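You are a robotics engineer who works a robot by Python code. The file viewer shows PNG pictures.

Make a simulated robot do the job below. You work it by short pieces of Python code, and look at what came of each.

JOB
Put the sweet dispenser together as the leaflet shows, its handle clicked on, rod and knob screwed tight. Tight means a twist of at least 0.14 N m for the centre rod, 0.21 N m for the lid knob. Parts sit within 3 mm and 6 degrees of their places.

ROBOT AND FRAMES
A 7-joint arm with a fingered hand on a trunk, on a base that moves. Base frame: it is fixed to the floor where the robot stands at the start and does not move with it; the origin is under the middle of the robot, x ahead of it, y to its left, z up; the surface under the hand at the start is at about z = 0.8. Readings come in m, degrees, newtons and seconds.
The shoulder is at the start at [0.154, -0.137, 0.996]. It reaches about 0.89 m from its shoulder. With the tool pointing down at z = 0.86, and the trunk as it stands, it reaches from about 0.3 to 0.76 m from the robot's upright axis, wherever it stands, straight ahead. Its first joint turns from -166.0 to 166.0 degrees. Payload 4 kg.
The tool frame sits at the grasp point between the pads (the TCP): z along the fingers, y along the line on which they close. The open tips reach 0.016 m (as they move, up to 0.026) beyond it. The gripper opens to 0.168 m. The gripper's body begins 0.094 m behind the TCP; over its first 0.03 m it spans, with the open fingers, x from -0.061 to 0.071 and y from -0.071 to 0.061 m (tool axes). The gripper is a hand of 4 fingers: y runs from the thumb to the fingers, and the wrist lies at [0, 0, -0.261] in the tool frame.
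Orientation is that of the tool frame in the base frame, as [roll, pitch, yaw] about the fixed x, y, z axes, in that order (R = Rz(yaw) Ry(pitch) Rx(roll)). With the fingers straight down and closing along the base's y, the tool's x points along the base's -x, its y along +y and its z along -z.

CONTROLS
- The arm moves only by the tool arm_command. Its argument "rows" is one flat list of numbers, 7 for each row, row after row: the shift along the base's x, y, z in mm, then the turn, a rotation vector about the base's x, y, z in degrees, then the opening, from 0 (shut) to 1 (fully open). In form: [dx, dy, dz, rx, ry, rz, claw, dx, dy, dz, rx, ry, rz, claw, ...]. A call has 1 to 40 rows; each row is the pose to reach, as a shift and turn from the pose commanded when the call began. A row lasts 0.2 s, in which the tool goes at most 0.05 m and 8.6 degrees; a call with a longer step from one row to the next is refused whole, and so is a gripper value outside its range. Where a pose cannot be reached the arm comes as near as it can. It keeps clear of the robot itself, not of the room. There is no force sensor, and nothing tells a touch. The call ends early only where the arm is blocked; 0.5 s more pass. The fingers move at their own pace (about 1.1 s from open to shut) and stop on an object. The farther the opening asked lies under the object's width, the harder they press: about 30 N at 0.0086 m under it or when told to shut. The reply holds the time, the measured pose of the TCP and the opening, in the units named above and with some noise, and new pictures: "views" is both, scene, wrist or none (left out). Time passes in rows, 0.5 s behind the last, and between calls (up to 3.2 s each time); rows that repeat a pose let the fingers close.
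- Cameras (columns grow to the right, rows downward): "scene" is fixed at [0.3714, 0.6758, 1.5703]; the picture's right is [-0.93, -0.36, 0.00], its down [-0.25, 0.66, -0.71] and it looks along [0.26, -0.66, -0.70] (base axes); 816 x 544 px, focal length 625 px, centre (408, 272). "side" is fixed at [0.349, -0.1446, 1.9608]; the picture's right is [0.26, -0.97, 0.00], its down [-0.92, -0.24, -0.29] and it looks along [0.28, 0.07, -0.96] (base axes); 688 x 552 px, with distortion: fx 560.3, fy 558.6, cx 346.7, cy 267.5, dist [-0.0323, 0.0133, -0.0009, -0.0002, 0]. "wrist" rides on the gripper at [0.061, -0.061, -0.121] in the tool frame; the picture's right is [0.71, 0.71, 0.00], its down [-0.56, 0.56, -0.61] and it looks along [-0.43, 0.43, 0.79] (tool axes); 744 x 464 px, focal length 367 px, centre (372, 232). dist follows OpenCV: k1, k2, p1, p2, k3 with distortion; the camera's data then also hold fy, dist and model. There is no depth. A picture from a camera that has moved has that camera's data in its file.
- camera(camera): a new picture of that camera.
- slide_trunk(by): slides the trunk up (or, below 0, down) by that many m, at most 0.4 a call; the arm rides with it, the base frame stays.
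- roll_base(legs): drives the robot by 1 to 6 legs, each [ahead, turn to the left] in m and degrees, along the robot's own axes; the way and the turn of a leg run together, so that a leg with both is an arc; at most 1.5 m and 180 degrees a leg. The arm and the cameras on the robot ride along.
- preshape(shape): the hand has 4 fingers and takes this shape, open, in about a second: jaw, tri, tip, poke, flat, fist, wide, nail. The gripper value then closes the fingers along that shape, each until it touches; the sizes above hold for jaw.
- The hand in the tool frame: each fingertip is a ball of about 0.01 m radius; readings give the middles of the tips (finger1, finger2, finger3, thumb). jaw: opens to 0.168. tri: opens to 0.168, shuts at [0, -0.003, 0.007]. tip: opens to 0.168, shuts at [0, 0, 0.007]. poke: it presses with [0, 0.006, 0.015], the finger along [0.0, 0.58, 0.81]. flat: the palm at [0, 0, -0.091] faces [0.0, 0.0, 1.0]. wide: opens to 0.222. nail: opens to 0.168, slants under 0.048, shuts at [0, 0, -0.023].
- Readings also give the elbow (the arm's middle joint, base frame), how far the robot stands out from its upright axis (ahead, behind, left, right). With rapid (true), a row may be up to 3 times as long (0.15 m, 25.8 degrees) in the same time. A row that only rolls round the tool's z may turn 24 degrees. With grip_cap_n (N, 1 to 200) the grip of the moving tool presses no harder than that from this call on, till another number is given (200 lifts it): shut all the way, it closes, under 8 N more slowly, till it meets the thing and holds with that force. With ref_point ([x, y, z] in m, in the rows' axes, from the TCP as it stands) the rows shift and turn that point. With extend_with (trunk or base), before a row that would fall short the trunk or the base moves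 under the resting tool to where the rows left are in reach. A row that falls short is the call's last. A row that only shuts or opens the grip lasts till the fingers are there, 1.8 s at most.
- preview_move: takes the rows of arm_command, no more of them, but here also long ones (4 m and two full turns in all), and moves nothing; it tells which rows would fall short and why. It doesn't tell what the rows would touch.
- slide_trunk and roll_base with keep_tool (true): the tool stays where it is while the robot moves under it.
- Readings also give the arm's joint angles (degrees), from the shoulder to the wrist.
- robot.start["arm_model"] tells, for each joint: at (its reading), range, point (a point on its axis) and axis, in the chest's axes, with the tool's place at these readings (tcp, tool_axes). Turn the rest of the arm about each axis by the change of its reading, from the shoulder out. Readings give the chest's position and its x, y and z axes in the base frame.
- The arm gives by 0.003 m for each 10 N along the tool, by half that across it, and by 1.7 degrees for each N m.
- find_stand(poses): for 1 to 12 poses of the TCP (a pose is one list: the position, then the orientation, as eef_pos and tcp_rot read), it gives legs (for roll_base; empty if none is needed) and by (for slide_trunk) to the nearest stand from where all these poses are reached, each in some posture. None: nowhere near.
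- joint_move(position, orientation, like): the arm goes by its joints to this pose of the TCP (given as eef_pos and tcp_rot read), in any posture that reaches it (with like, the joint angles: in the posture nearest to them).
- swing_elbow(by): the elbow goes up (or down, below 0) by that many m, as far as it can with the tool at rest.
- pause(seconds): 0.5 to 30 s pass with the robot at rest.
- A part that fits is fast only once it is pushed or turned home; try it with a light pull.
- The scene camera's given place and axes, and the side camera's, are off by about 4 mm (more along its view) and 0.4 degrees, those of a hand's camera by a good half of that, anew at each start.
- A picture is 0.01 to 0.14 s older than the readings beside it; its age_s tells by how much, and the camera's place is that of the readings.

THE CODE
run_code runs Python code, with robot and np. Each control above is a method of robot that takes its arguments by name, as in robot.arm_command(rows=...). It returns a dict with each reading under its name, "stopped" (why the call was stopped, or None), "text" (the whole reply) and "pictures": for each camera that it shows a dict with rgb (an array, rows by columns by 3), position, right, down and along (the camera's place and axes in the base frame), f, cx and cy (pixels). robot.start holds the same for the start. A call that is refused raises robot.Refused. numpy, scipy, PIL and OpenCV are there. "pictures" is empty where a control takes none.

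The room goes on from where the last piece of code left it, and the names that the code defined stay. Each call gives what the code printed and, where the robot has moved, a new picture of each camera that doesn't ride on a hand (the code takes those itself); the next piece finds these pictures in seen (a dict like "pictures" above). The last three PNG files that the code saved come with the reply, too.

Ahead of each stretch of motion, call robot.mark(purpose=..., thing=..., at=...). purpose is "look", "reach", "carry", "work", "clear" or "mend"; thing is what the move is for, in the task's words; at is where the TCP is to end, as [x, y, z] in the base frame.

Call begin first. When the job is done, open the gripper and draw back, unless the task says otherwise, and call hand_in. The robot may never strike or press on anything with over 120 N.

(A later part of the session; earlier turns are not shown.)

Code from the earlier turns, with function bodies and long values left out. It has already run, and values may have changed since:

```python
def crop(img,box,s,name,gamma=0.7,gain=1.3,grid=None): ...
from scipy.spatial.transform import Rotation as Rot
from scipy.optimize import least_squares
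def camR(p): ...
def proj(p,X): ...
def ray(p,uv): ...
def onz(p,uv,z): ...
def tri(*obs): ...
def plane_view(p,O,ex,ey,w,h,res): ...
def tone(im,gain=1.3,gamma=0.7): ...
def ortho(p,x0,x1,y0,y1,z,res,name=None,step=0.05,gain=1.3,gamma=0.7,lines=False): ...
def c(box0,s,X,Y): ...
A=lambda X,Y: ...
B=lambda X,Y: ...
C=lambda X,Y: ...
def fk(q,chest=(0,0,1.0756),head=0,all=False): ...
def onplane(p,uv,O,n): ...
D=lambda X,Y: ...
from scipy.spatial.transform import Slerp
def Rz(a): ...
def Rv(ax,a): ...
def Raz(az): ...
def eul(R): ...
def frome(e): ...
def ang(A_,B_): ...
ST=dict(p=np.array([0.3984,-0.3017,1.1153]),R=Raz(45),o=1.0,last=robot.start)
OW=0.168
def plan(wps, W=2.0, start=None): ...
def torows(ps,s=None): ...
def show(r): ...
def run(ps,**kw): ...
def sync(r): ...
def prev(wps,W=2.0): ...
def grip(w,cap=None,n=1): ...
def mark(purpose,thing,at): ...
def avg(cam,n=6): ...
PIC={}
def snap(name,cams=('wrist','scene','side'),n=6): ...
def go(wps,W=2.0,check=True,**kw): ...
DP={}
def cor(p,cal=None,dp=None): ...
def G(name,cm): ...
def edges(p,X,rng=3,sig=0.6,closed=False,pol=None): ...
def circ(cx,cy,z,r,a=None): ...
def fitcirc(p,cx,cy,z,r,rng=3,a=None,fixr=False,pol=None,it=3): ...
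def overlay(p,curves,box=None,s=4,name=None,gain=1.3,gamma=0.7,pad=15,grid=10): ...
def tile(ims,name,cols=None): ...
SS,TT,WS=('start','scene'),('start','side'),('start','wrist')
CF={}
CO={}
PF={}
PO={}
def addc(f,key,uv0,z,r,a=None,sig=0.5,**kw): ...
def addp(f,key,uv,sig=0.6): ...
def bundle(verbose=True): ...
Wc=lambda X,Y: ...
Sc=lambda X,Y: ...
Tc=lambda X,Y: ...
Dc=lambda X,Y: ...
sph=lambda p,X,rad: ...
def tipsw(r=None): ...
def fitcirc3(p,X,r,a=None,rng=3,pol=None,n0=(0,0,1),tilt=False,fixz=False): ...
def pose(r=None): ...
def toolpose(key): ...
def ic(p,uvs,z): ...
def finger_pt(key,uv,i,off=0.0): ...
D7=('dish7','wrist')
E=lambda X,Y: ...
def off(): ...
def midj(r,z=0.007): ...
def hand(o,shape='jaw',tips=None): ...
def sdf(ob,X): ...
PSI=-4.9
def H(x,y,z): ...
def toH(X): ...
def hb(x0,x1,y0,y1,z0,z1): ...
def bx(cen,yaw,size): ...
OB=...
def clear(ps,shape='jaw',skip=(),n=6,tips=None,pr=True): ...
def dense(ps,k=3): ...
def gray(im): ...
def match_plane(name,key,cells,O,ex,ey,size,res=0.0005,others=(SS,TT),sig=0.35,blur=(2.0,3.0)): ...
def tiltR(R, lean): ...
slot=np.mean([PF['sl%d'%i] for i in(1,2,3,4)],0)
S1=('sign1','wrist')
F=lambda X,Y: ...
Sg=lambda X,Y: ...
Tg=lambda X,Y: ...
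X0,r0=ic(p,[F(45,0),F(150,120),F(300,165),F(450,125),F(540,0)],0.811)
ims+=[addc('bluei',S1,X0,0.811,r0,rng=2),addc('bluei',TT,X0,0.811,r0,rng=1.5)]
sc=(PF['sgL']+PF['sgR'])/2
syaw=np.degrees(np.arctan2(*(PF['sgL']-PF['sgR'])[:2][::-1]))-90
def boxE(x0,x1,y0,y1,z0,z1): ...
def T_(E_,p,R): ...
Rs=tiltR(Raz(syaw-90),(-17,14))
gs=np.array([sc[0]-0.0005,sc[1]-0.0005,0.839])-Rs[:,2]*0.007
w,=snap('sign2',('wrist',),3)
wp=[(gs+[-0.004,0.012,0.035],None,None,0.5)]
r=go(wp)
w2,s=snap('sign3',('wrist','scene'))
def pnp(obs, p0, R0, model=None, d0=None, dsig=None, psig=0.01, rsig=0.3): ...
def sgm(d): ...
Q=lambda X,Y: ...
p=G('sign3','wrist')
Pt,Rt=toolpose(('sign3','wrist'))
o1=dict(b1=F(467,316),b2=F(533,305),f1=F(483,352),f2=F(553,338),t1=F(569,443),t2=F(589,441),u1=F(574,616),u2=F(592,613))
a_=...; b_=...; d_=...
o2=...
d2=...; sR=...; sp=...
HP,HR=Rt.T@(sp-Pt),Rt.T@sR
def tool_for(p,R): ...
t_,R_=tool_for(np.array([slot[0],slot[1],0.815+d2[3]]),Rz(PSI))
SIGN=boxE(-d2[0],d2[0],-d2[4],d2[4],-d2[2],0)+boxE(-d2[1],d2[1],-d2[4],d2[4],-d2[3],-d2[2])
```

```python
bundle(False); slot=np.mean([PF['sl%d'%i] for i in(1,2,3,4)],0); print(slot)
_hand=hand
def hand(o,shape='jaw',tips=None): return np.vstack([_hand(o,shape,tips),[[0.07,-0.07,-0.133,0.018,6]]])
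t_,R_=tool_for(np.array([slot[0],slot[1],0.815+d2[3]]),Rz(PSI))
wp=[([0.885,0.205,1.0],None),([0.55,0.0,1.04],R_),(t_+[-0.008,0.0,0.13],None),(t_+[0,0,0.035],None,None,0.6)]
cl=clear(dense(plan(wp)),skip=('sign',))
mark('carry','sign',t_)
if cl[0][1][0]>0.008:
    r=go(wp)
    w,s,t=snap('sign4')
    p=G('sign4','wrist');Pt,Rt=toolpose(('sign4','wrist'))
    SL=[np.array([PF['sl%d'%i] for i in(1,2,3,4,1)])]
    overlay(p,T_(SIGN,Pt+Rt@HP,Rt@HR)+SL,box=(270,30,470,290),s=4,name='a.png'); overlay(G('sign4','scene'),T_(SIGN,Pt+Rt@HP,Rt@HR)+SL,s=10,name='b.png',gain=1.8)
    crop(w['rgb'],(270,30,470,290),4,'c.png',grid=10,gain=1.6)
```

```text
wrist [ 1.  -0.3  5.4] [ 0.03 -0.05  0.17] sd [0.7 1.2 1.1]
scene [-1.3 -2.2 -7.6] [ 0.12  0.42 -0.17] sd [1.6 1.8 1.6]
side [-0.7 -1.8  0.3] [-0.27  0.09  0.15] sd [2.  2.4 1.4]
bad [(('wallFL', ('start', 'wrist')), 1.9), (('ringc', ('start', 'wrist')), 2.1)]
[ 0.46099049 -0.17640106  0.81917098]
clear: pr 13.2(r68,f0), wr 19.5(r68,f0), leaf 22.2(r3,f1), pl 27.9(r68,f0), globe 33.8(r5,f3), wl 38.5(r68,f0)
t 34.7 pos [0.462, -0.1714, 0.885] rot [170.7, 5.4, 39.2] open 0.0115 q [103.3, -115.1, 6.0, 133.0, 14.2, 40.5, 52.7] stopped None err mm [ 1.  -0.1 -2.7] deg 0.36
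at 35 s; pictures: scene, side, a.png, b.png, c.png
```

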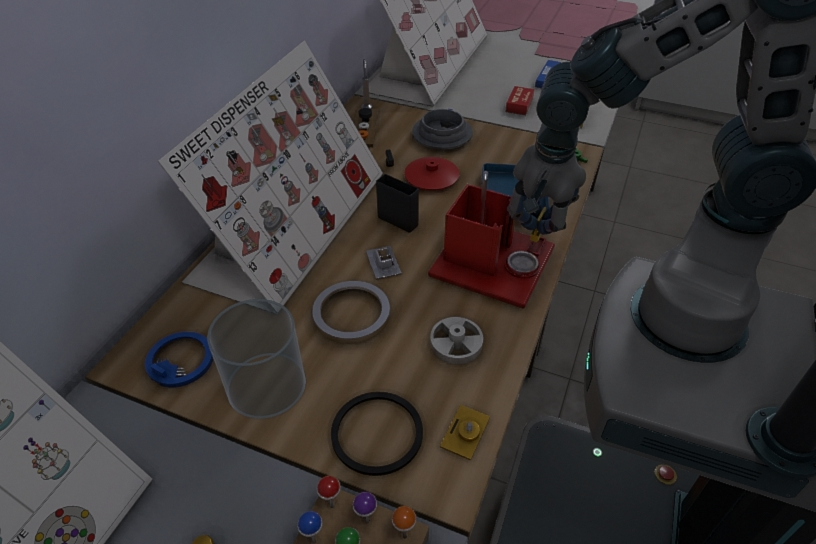

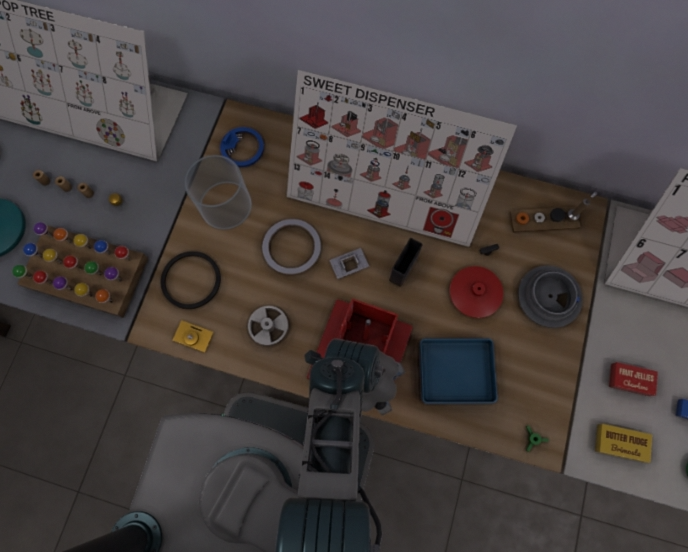

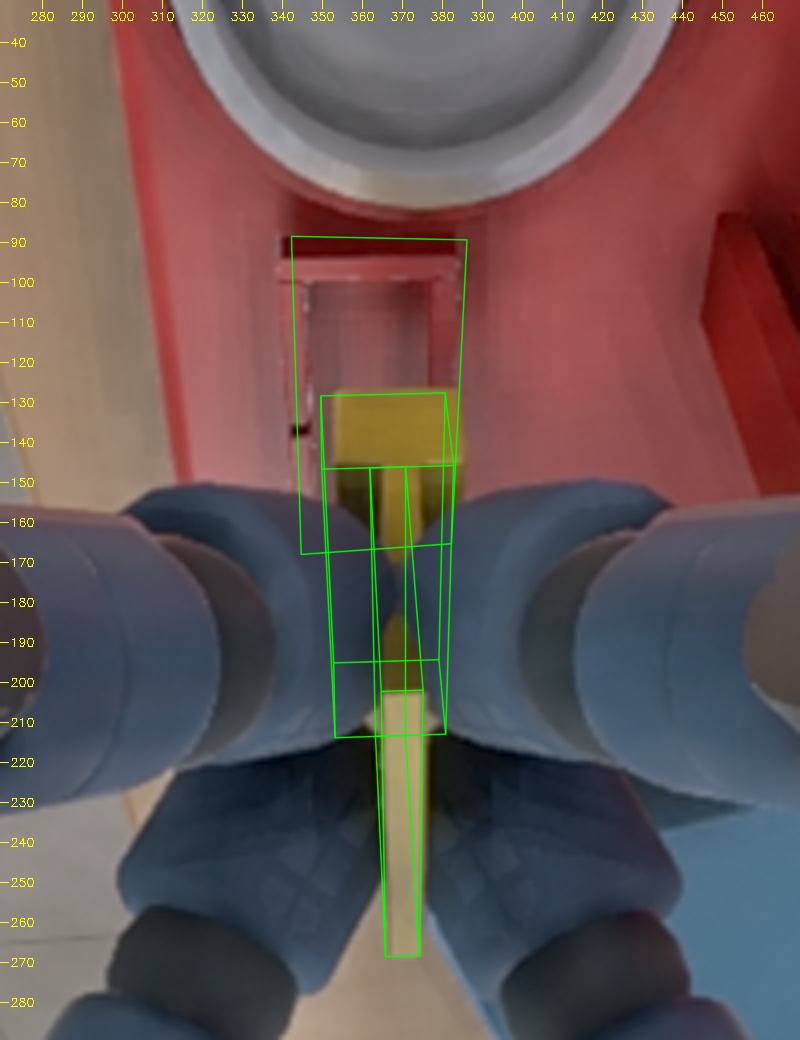

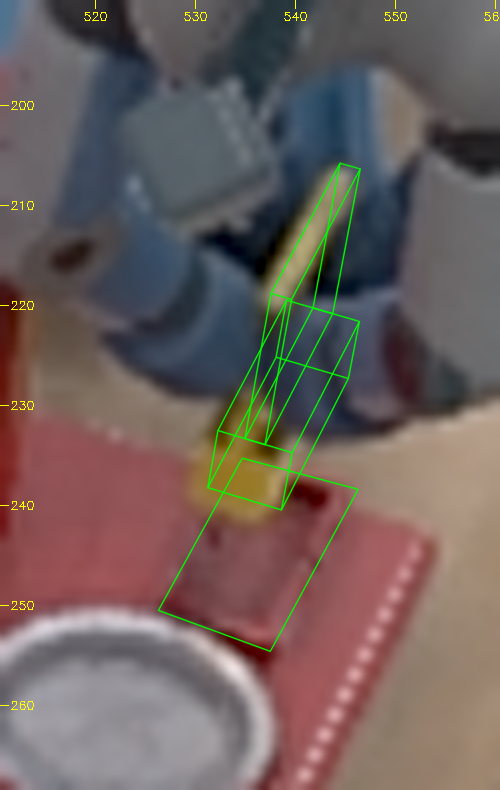

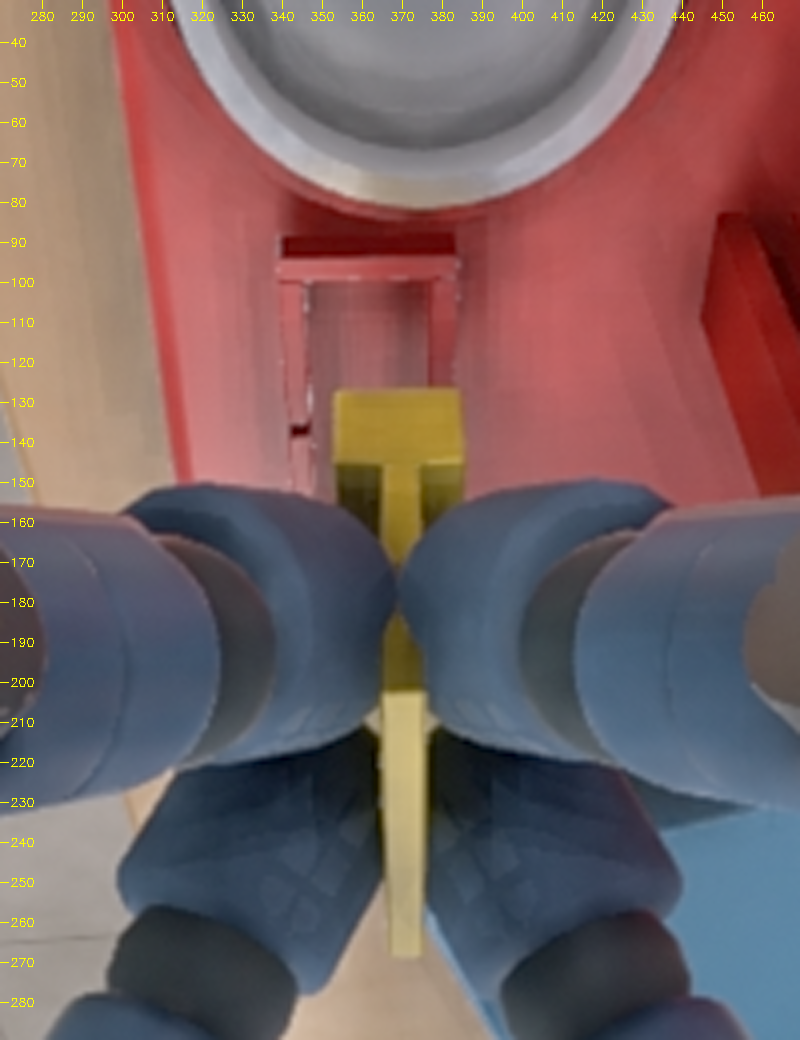

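```python
S4=('sign4','wrist'); Q4=lambda X,Y:c((270,30),4,X,Y)
addp('sl2',S4,Q4(277,260),0.6);addp('sl3',S4,Q4(459,257),0.6)
addp('notch',S4,Q4(300,433),0.6);addp('notch',D7,E(438,110),0.6)
addp('sli2',S4,Q4(308,281),0.6);addp('sli3',S4,Q4(430,279),0.6);addp('sli2',D7,E(531,176),0.8);addp('sli3',D7,E(496,249),0.8)
p=G(*S4); X0,r0=ic(p,[Q4(182,0),Q4(250,135),Q4(410,208),Q4(580,140),Q4(675,0)],0.8255)
ims=[addc('dishP',S4,X0,0.8255,r0,rng=2)]
X0,r0=ic(G('dish9','wrist'),[(309.5,198),(437,198),(373,144),(373,251.5)],0.8255); ims.append(addc('dishP',('dish9','wrist'),X0,0.8255,r0,rng=2))
ims+=[addc('dishP',('leafL','scene'),X0,0.8255,0.0265,rng=1.3),addc('dishP',('sign1','side'),X0,0.8255,0.0265,rng=1.3)]
bundle(False)
for f in('sl1','sl2','sl3','sl4','sli2','sli3','notch','spindle'): print(f,PF[f].round(4))
print(CF['dishP'],CF['dish'],PF['sgL'],{k:(v[:3]*1000).round(1) for k,v in DP.items()})
p=G(*S4); Pt,Rt=toolpose(S4)
o2=dict(b1=Q4(335,392),b2=Q4(460,388),f1=Q4(336,465),f2=Q4(466,462),p1=Q4(383,465),p2=Q4(421,464),t1=Q4(383,692),t2=Q4(425,691),u1=Q4(388,957),u2=Q4(421,956))
sp,sR,_=pnp([(p,k,v) for k,v in o2.items()],Pt+Rt@HP,Rt@HR,sgm,d2,np.full(5,1e-4),psig=0.003); print(sp,eul(sR),'foot',sp+sR@[0,0,-d2[3]])
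z=0.8195; e1,e2,n1=[onz(p,Q4(*u),z) for u in((308,281),(430,279),(312,433))]; print(e1,e2,n1,np.linalg.norm(e1-e2),np.linalg.norm(e1-n1))
print([onz(G(*D7),E(*u),z).round(4) for u in((531,176),(496,249),(335,55),(311,135))])
tile(ims,'a.png')
```

```text
dishP ('sign4', 'wrist') [ 0.4717 -0.1208  0.0264] 0.07 33
dishP ('dish9', 'wrist') [ 0.4735 -0.1185  0.0264] 0.06 59
dishP ('leafL', 'scene') [ 0.473  -0.1192  0.0269] 0.08 60
dishP ('sign1', 'side') [ 0.4729 -0.1191  0.0267] 0.04 60
wrist [ 0.9 -2.   5.2] [-0.02 -0.05  0.16] sd [0.4 1.1 1. ]
scene [-1.3 -0.9 -7.9] [ 0.13  0.37 -0.17] sd [1.4 1.7 1.2]
side [-0.8 -1.1  0.2] [-0.24  0.08  0.12] sd [2.  2.3 1.2]
bad [(('wallFL', ('start', 'wrist')), 2.0), (('ringc', ('start', 'wrist')), 1.9)]
sl1 [ 0.4465 -0.2001  0.8175]
sl2 [ 0.4514 -0.1533  0.8176]
sl3 [ 0.473  -0.1555  0.8173]
sl4 [ 0.468  -0.2003  0.8182]
sli2 [ 0.4543 -0.1569  0.8166]
sli3 [ 0.4695 -0.1579  0.8176]
notch [ 0.4504 -0.1771  0.8183]
spindle [ 0.555  -0.1282  0.9844]
[ 0.47190969 -0.11934152  0.82367993  0.02656869] [ 0.58603366 -0.5063458   0.80898461  0.02664022] [0.92966582 0.18011571 0.8466778 ] {('dish', 'wrist'): array([-0.5, -0.2,  0.2]), ('dish2', 'wrist'): array([ 0.2, -0. ,  0.2]), ('start', 'wrist'): array([0.2, 0.3, 0. ]), ('dish3', 'wrist'): array([ 0.2,  0.2, -1.1]), ('dish7', 'wrist'): array([-0.1, -0.1, -0.1]), ('leafL', 'wrist'): array([ 0.1, -0.1, -0. ]), ('sign1', 'wrist'): array([-0. , -0.1,  0.1]), ('dish9', 'wrist'): array([-0.4, -0.1, -0.1]), ('sign4', 'wrist'): array([0.1, 0.1, 0.2])}
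pnp rms 0.28 d [0.0018 0.0066 0.0328 0.0461 0.0192]
[ 0.46142591 -0.17233013  0.89432365] [ 0.10002631 -1.93893693 -4.94689466] foot [ 0.46298638 -0.17238794  0.84825837]
[ 0.45468542 -0.15539073  0.8195    ] [ 0.46935587 -0.1567786   0.8195    ] [ 0.45229206 -0.17666091  0.8195    ] 0.01473595210185187 0.02140441058768406
[array([ 0.4532, -0.1565,  0.8195]), array([ 0.4693, -0.1581,  0.8195]), array([ 0.4493, -0.197 ,  0.8195]), array([ 0.4646, -0.1977,  0.8195])]
at 35 s; pictures: a.png
```

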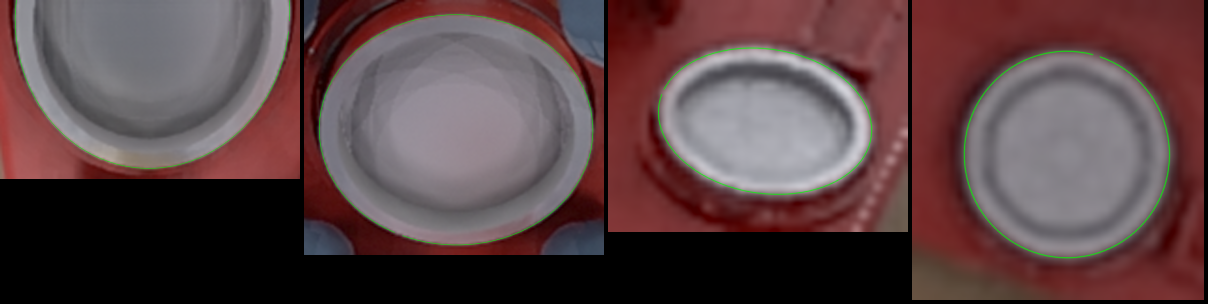

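```python
def meas(key):
    p=G(*key); R=camR(p); q=PIC[key]; Pt,Rt=toolpose(key); dp=DP.get(key,np.zeros(6)); return Pt+dp[:3],Rt
def servo(cur_p,cur_R,new_p,new_R):
    # the command that takes the held part from (cur) to (new)
    dR=new_R@cur_R.T; return np.asarray(new_p)+dR@(ST['p']-np.asarray(cur_p)),dR@ST['R']
slot=np.array([0.4602,-0.1776])
foot=sp+sR@[0,0,-d2[3]]
a,b=servo(foot,sR,[*slot,0.8215],Rz(PSI))
r=go([(a+[0,0,0.008],b,None,0.4),(a,b,None,0.2)])
w,s=snap('sign5',('wrist','scene'))
crop(w['rgb'],(310,90,430,280),6,'a.png',grid=10,gain=1.7); crop(s['rgb'],(510,210,565,270),14,'b.png',gain=2,grid=10)
```

```text
t 36.2 pos [0.4598, -0.1743, 0.86] rot [172.0, 6.5, 39.4] open 0.0123 q [102.5, -112.7, 10.9, 133.4, 12.6, 36.8, 52.7] stopped None err mm [ 0.2  2.3 -1. ] deg 0.23
at 36 s; pictures: scene, side, a.png, b.png
```

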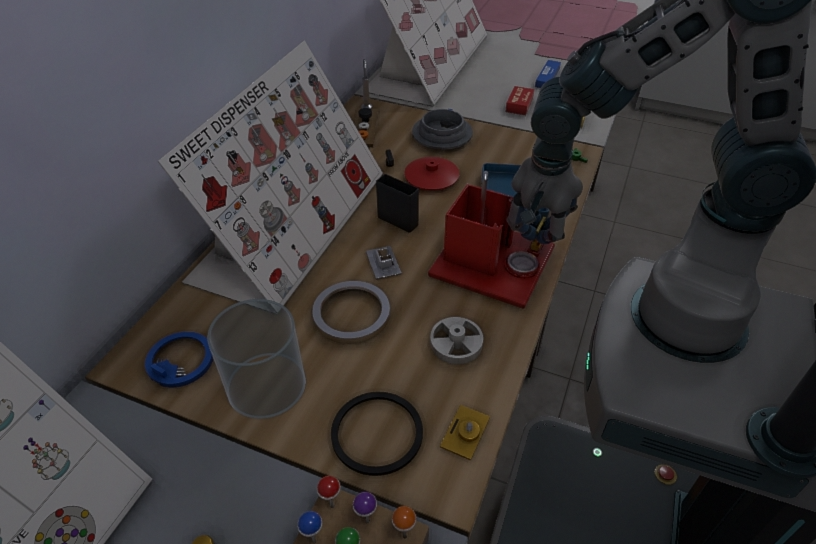

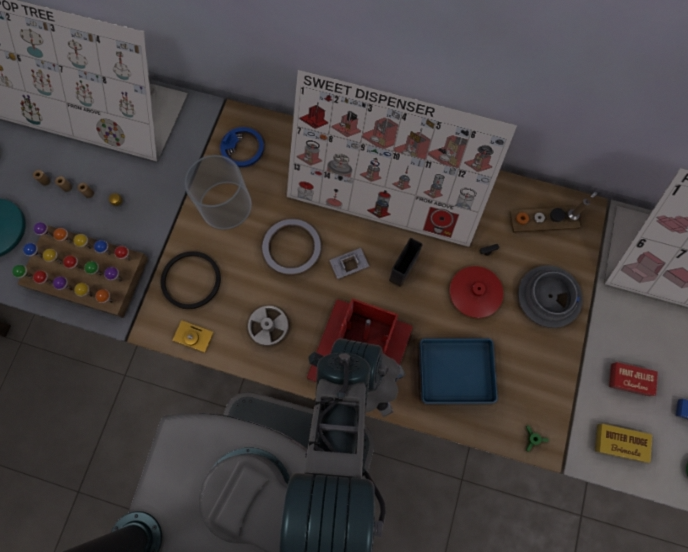

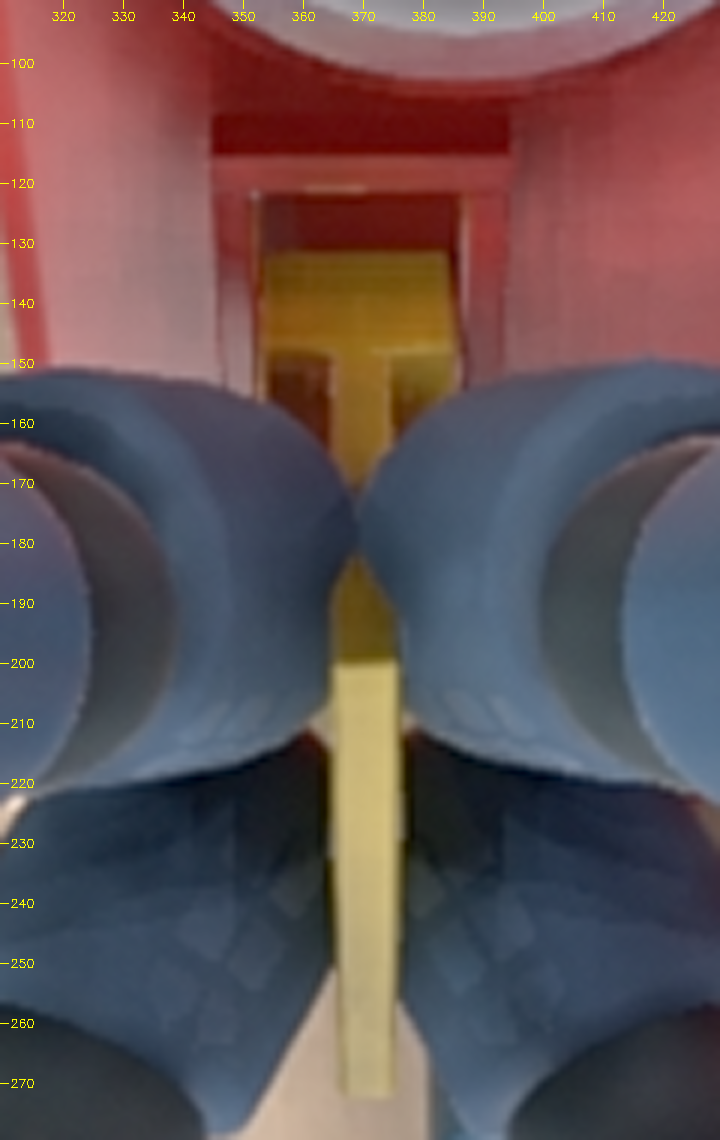

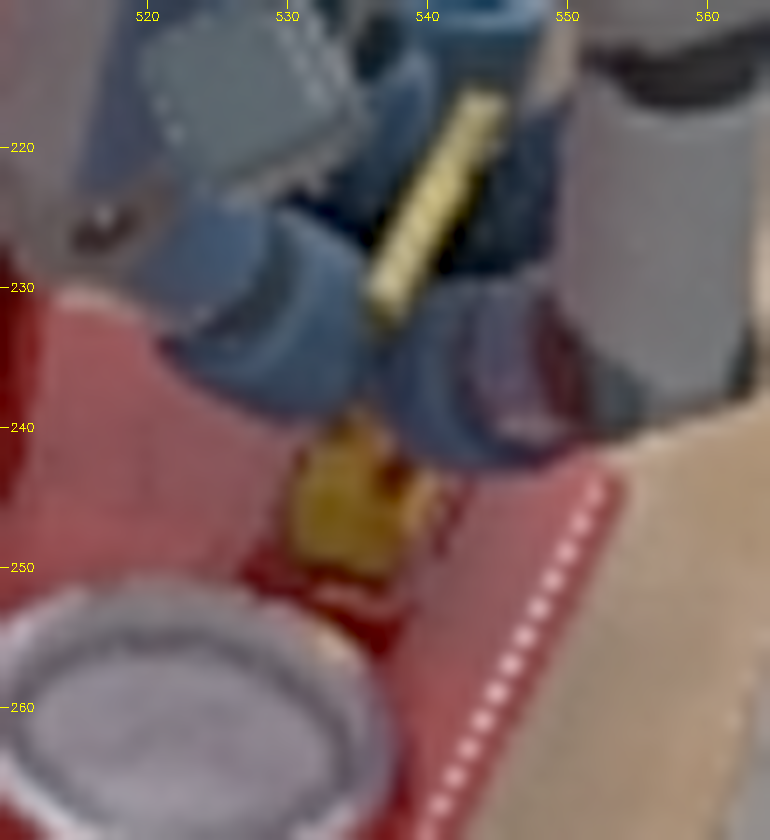

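```python
S5=('sign5','wrist'); Q5=lambda X,Y:c((310,90),6,X,Y); p=G(*S5); Pt,Rt=toolpose(S5); print(Pt,toolpose(S4)[0])
o2=dict(b1=Q5(265,253),b2=Q5(449,251),f1=Q5(266,352),f2=Q5(458,350),p1=Q5(334,352),p2=Q5(390,351),t1=Q5(334,663),t2=Q5(399,662),u1=Q5(340,1097),u2=Q5(392,1096))
Ss=lambda X,Y:c((510,210),14,X,Y)
sp5,sR5,_=pnp([(p,k,v) for k,v in o2.items()],Pt+Rt@HP,Rt@HR,sgm,d2,np.full(5,1e-4),psig=0.003); print(sp5,eul(sR5),'foot',sp5+sR5@[0,0,-d2[3]])
for y in(1,-1): print(sp5+sR5@[0,y*d2[4],-d2[3]])
print([onz(p,Q5(*u),0.8175).round(4) for u in((258,194),(463,192),(212,157),(514,155))],[onz(p,Q5(*u),0.8135).round(4) for u in((212,115),(510,113))])
tile([overlay(p,T_(SIGN,sp5,sR5),s=5),overlay(G('sign5','scene'),T_(SIGN,sp5,sR5),s=12,gain=2)],'a.png')
```

```text
[ 0.46005497 -0.17414707  0.85930828] [ 0.46103476 -0.16949864  0.88637186]
pnp rms 0.19 d [0.0018 0.0066 0.0328 0.0461 0.0192]
[ 0.46063103 -0.17603686  0.86838208] [-3.72224444 -0.04797343 -5.17666836] foot [ 0.46039924 -0.17902388  0.82238781]
[ 0.46212964 -0.1599347   0.82114229]
[ 0.45866885 -0.19811306  0.82363332]
[array([ 0.4552, -0.1568,  0.8175]), array([ 0.4699, -0.1581,  0.8175]), array([ 0.4523, -0.1536,  0.8175]), array([ 0.4736, -0.1555,  0.8175])] [array([ 0.4523, -0.1526,  0.8135]), array([ 0.4736, -0.1545,  0.8135])]
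at 36 s; pictures: a.png
```

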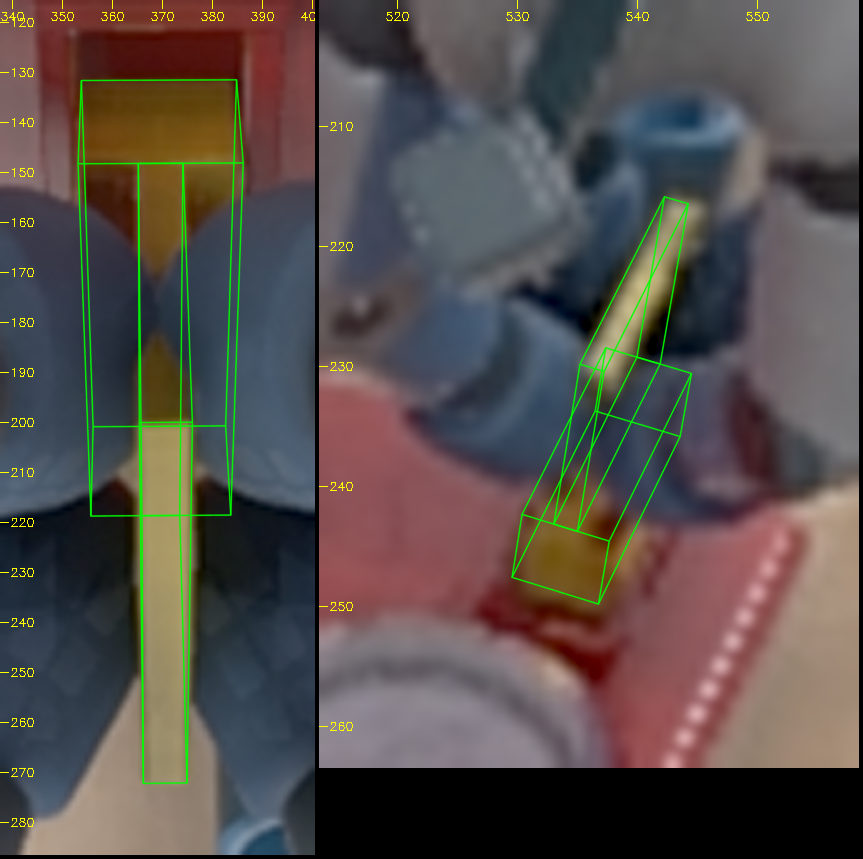

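```python
foot=sp5+sR5@[0,0,-d2[3]]
a,b=servo(foot,sR5,[foot[0]+0.0003,foot[1]+0.0024,foot[2]+0.0005],Rv([1,0,0],-0.8)@Rz(PSI))
r=run([(a,b,0),(a,b,0),(a+[0,0,-0.002],b,0),(a+[0,0,-0.0045],b,0),(a+[0,0,-0.0065],b,0)])
w,s=snap('sign6',('wrist','scene'))
crop(w['rgb'],(310,90,430,280),6,'a.png',grid=10,gain=1.7); crop(s['rgb'],(510,210,565,270),14,'b.png',gain=2,grid=10)
print(toolpose(('sign6','wrist'))[0])
```

```text
t 37.8 pos [0.4607, -0.1731, 0.8557] rot [174.0, 4.5, 40.1] open 0.0113 q [103.4, -110.4, 11.3, 133.3, 9.2, 35.5, 51.2] stopped None err mm [1.  3.  0.7] deg 0.23
[ 0.4595291  -0.17248556  0.85660685]
at 38 s; pictures: scene, side, a.png, b.png
```

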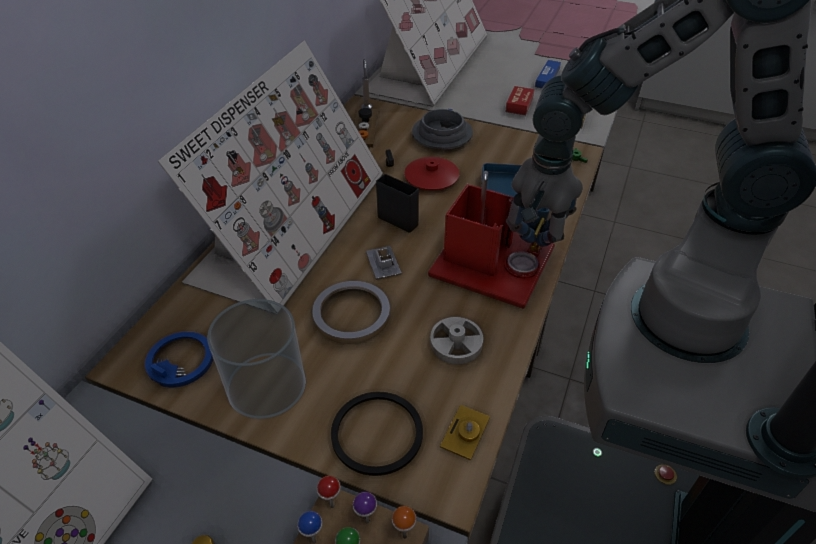

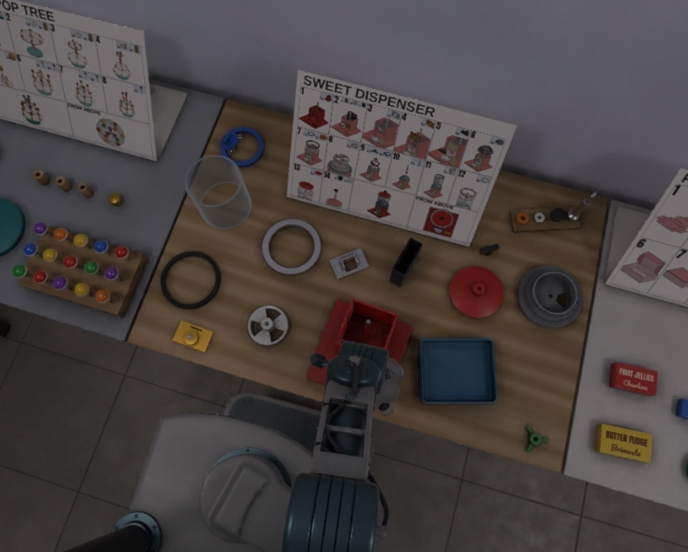

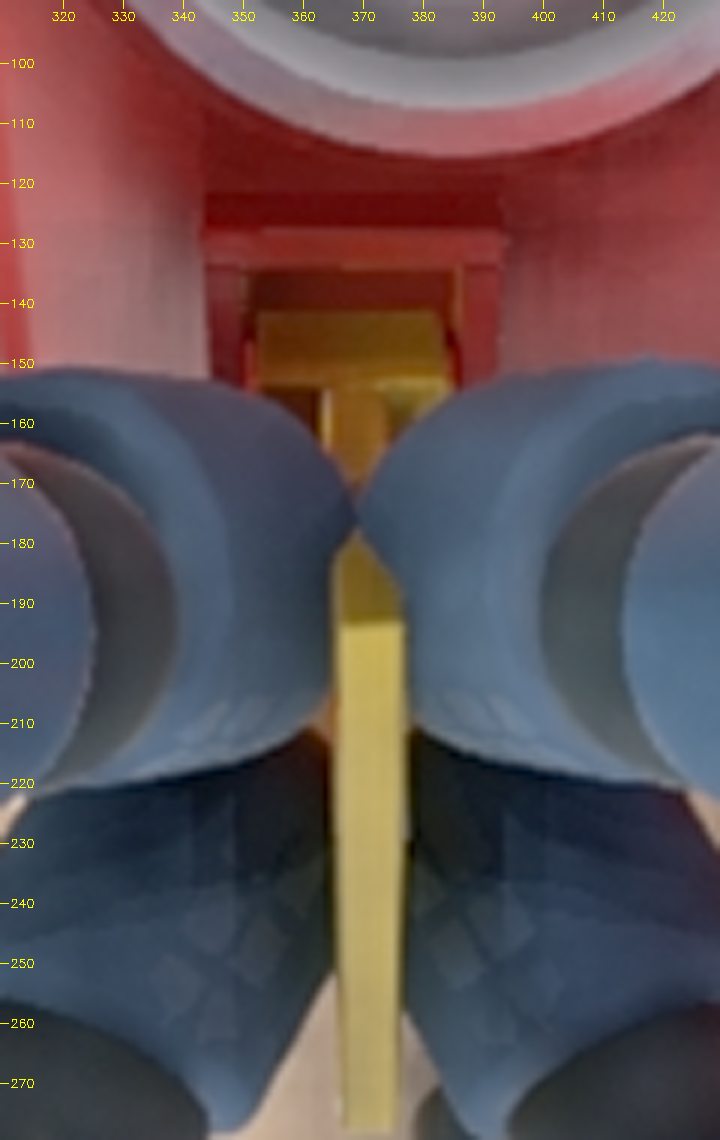

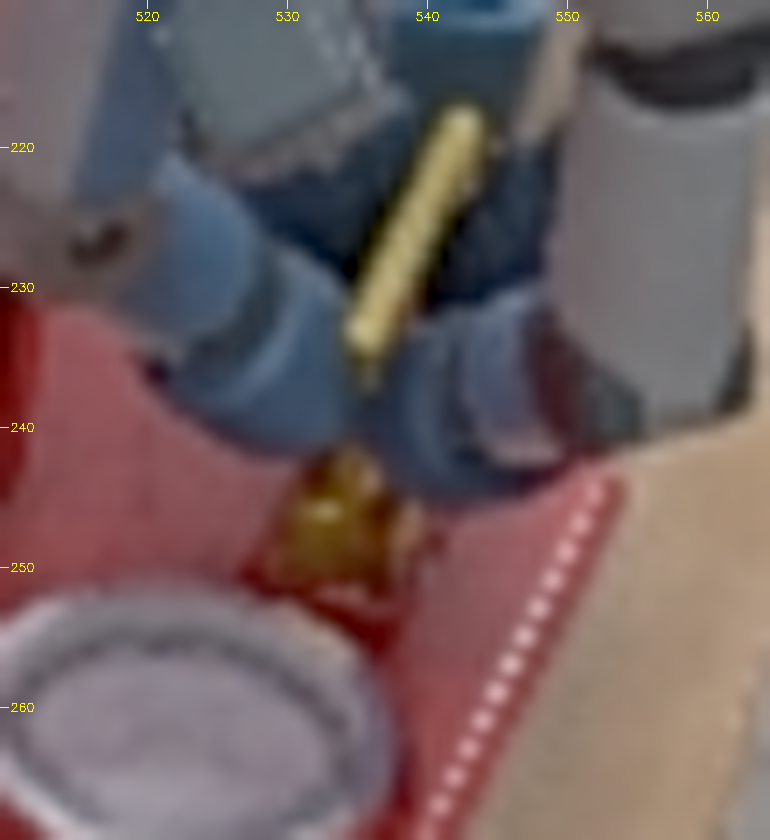

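```python
S6=('sign6','wrist'); p=G(*S6); Pt,Rt=toolpose(S6)
o2=dict(b1=Q5(260,314),b2=Q5(440,311),f1=Q5(258,389),f2=Q5(450,384),p1=Q5(330,389),p2=Q5(386,386),t1=Q5(337,623),t2=Q5(404,622),u1=Q5(342,1131),u2=Q5(395,1130))
sp6,sR6,_=pnp([(p,k,v) for k,v in o2.items()],Pt+Rt@HP,Rt@HR,sgm,d2,np.full(5,1e-4),psig=0.003); print(sp6,eul(sR6),'foot',sp6+sR6@[0,0,-d2[3]])
for y in(1,-1): print(sp6+sR6@[0,y*d2[4],-d2[3]])
for z in(0.8175,0.819,0.8205): print(z,[onz(p,Q5(*u),z).round(4) for u in((243,268),(460,266))],[onz(G(*D7),E(*u),z).round(4) for u in((531,176),(496,249),(335,55),(311,135))])
tile([overlay(p,T_(SIGN,sp6,sR6),s=5),overlay(G('sign6','scene'),T_(SIGN,sp6,sR6),s=12,gain=2)],'a.png')
crop(PIC[D7]['rgb'],(235,0,345,100),9,'b.png',grid=10,gain=1.6)
```

```text
pnp rms 0.23 d [0.0018 0.0066 0.0328 0.0461 0.0192]
[ 0.46040068 -0.1726869   0.8673204 ] [-10.08948084   0.78556523  -4.97705588] foot [ 0.45908021 -0.18068055  0.82194632]
[ 0.46067486 -0.16183676  0.81858312]
[ 0.45748555 -0.19952434  0.82530952]
0.8175 [array([ 0.4531, -0.158 ,  0.8175]), array([ 0.4689, -0.1593,  0.8175])] [array([ 0.4537, -0.1566,  0.8175]), array([ 0.4699, -0.1581,  0.8175]), array([ 0.4498, -0.1974,  0.8175]), array([ 0.4652, -0.1981,  0.8175])]
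0.819 [array([ 0.4533, -0.1572,  0.819 ]), array([ 0.4689, -0.1584,  0.819 ])] [array([ 0.4533, -0.1566,  0.819 ]), array([ 0.4694, -0.1581,  0.819 ]), array([ 0.4494, -0.1971,  0.819 ]), array([ 0.4647, -0.1978,  0.819 ])]
0.8205 [array([ 0.4534, -0.1563,  0.8205]), array([ 0.4688, -0.1575,  0.8205])] [array([ 0.4529, -0.1565,  0.8205]), array([ 0.4689, -0.158 ,  0.8205]), array([ 0.4491, -0.1968,  0.8205]), array([ 0.4643, -0.1975,  0.8205])]
at 38 s; pictures: a.png, b.png
```

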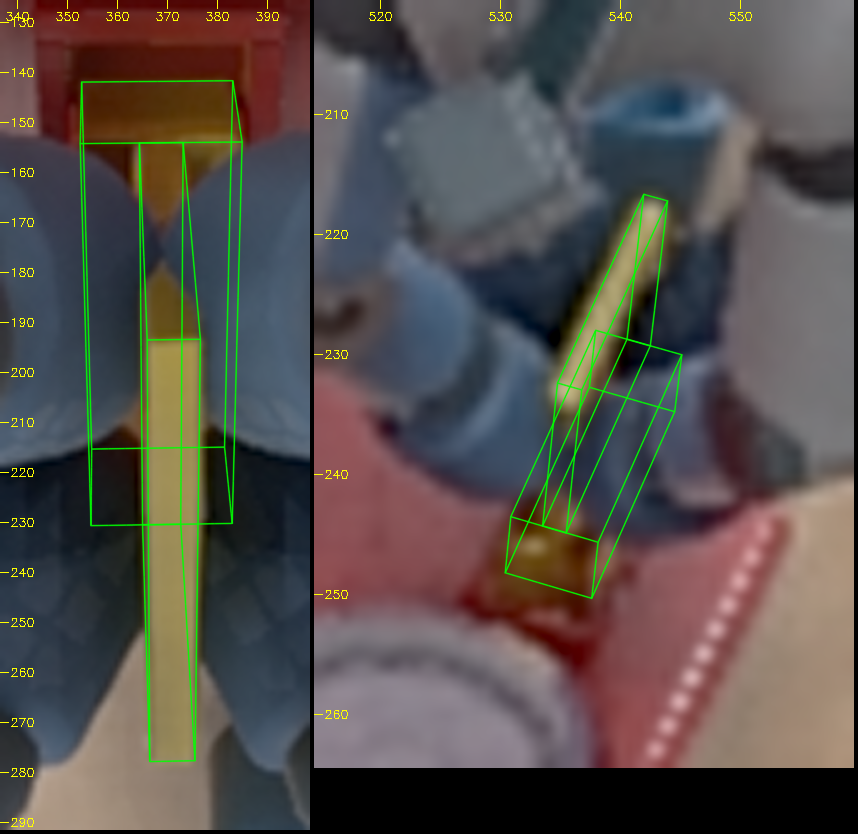

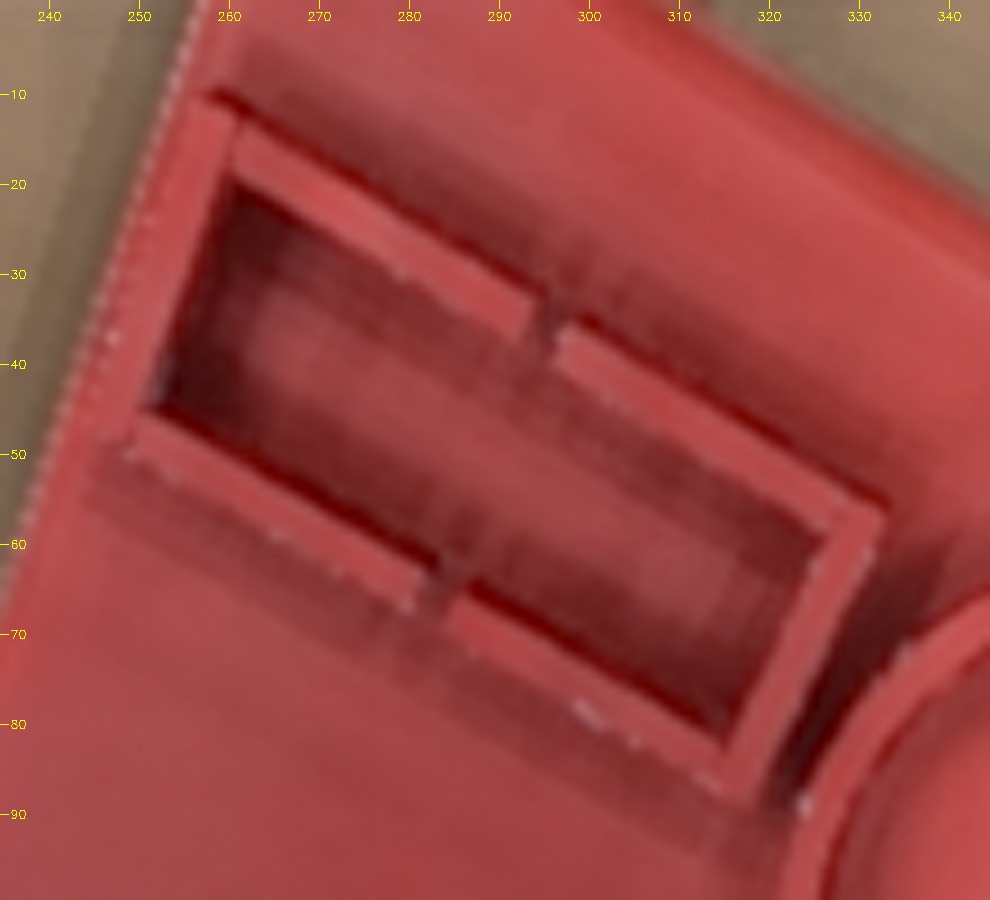

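```python
mark('mend','sign',ST['p']+[0,0.004,0])
nearc=sp6+sR6@[0,d2[4],-d2[3]]
a1,b1=servo(nearc,sR6,nearc+[0,0,0.004],sR6)
a2,b2=servo(nearc,sR6,nearc+[0.0006,0.0042,0.0045],Rv([1,0,0],-5)@Rz(PSI))
clear([(a2,b2,0.02/OW)],skip=('sign',),n=3)
mid=Slerp([0,1],Rot.from_matrix([b1,b2]))(0.5).as_matrix()
r=run([(a1,b1,0),((a1+a2)/2+[0,0,0.0005],mid,0),(a2,b2,0)])
w,s=snap('sign7',('wrist','scene'))
crop(w['rgb'],(310,90,430,290),6,'a.png',grid=10,gain=1.7); crop(s['rgb'],(510,210,565,270),14,'b.png',gain=2,grid=10)
print(toolpose(('sign7','wrist'))[0])
```

```text
clear: pr 8.7(r0,f0), wr 16.1(r0,f0), dish 16.9(r0,f0)
t 38.9 pos [0.4611, -0.1752, 0.8576] rot [176.7, 0.5, 40.1] open 0.0125 q [106.1, -106.5, 10.3, 133.5, 3.4, 34.4, 48.1] stopped None err mm [ 1.8 -0.1 -0.5] deg 0.56
[ 0.45949453 -0.17306021  0.85779042]
at 39 s; pictures: scene, side, a.png, b.png
```

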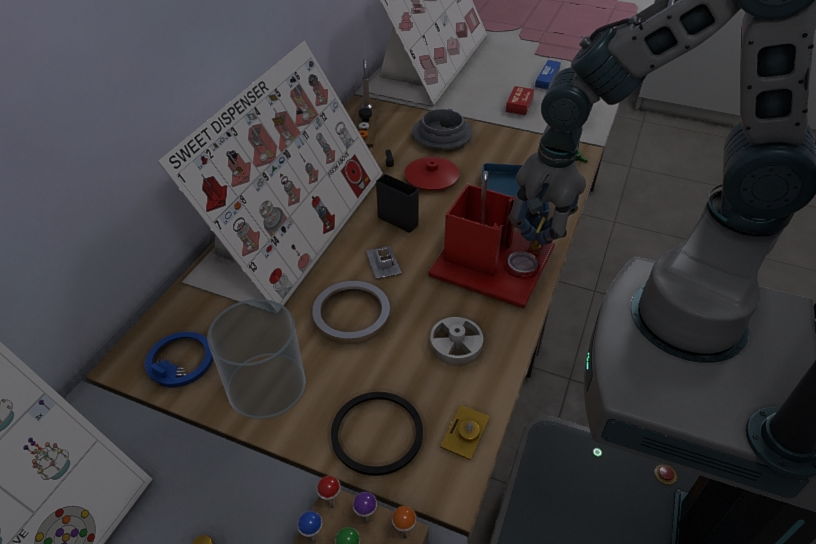

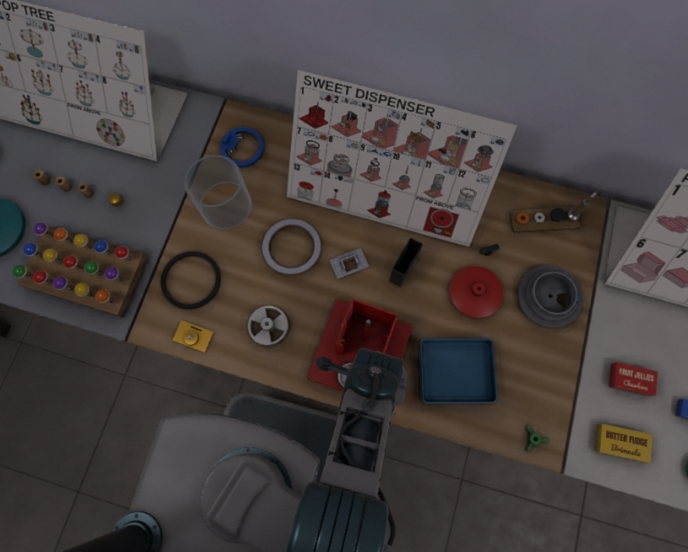

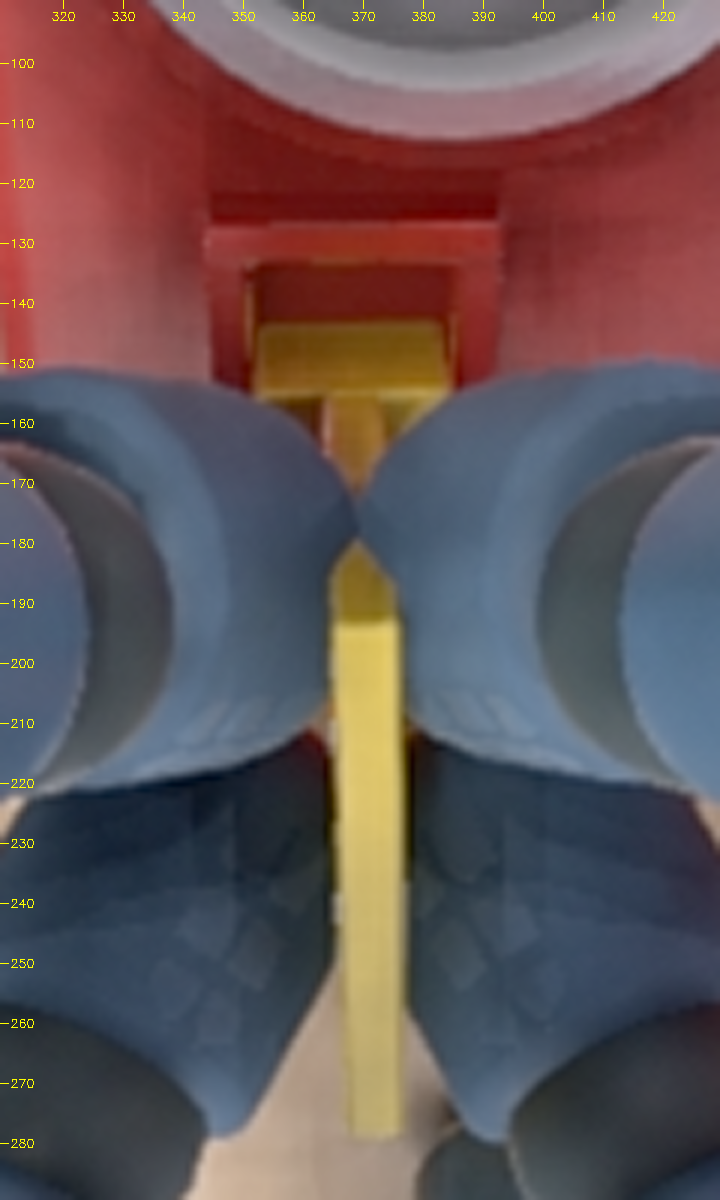

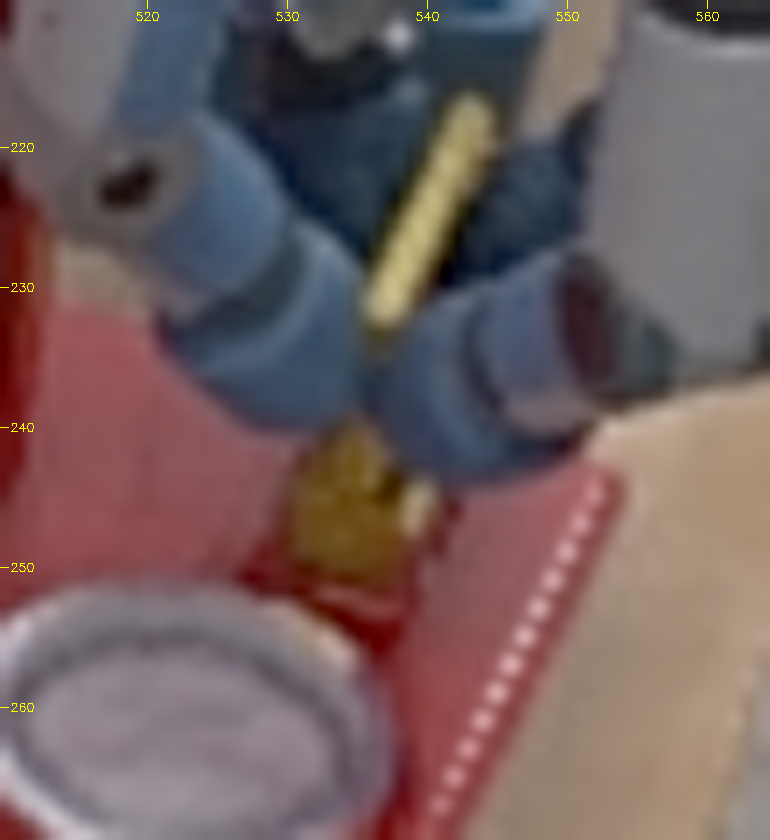

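```python
S7=('sign7','wrist'); p=G(*S7); Pt,Rt=toolpose(S7)
o2=dict(b1=Q5(261,325),b2=Q5(443,320),f1=Q5(256,397),f2=Q5(450,394),p1=Q5(327,397),p2=Q5(381,395),t1=Q5(333,622),t2=Q5(400,620),u1=Q5(347,1139),u2=Q5(402,1137))
sp7,sR7,_=pnp([(p,k,v) for k,v in o2.items()],Pt+Rt@HP,Rt@HR,sgm,d2,np.full(5,1e-4),psig=0.003); print(sp7,eul(sR7),'foot',sp7+sR7@[0,0,-d2[3]])
for y in(1,-1): print(sp7+sR7@[0,y*d2[4],-d2[3]])
for z in(0.8175,0.819,0.8205): print(z,[onz(p,Q5(*u),z).round(4) for u in((246,265),(455,260))])
for k in('sign4','sign5','sign6','sign7'):
    p=G(k,'wrist'); print(k,fitcirc(p,*CF['dishP'],rng=4,fixr=True)[0].round(4),fitcirc(G(k,'scene'),*CF['dishP'],rng=1.5,fixr=True)[0].round(4))
tile([overlay(G(k,'scene'),T_(SIGN,a,b)+[np.array([PF['sl%d'%i] for i in(1,2,3,4,1)])],box=(520,210,555,262),s=12,gain=2) for k,a,b in(('sign5',sp5,sR5),('sign6',sp6,sR6),('sign7',sp7,sR7))],'a.png')
```

```text
pnp rms 0.18 d [0.0018 0.0067 0.0328 0.0461 0.0192]
[ 0.46015628 -0.17394431  0.86898881] [-6.38342475 -0.44368224 -3.95629358] foot [ 0.46015649 -0.17908459  0.82318459]
[ 0.46148996 -0.16004226  0.82105054]
[ 0.45882302 -0.19812692  0.82531864]
0.8175 [array([ 0.4541, -0.1563,  0.8175]), array([ 0.4696, -0.1574,  0.8175])]
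0.819 [array([ 0.4542, -0.1556,  0.819 ]), array([ 0.4695, -0.1567,  0.819 ])]
0.8205 [array([ 0.4543, -0.1549,  0.8205]), array([ 0.4694, -0.156 ,  0.8205])]
sign4 [ 0.4719 -0.1193  0.0266] [ 0.472  -0.1194  0.0266]
sign5 [ 0.4726 -0.1195  0.0266] [ 0.472  -0.1188  0.0266]
sign6 [ 0.4712 -0.1208  0.0266] [ 0.4719 -0.1187  0.0266]
sign7 [ 0.4721 -0.1191  0.0266] [ 0.472  -0.1187  0.0266]
at 39 s; pictures: a.png
```

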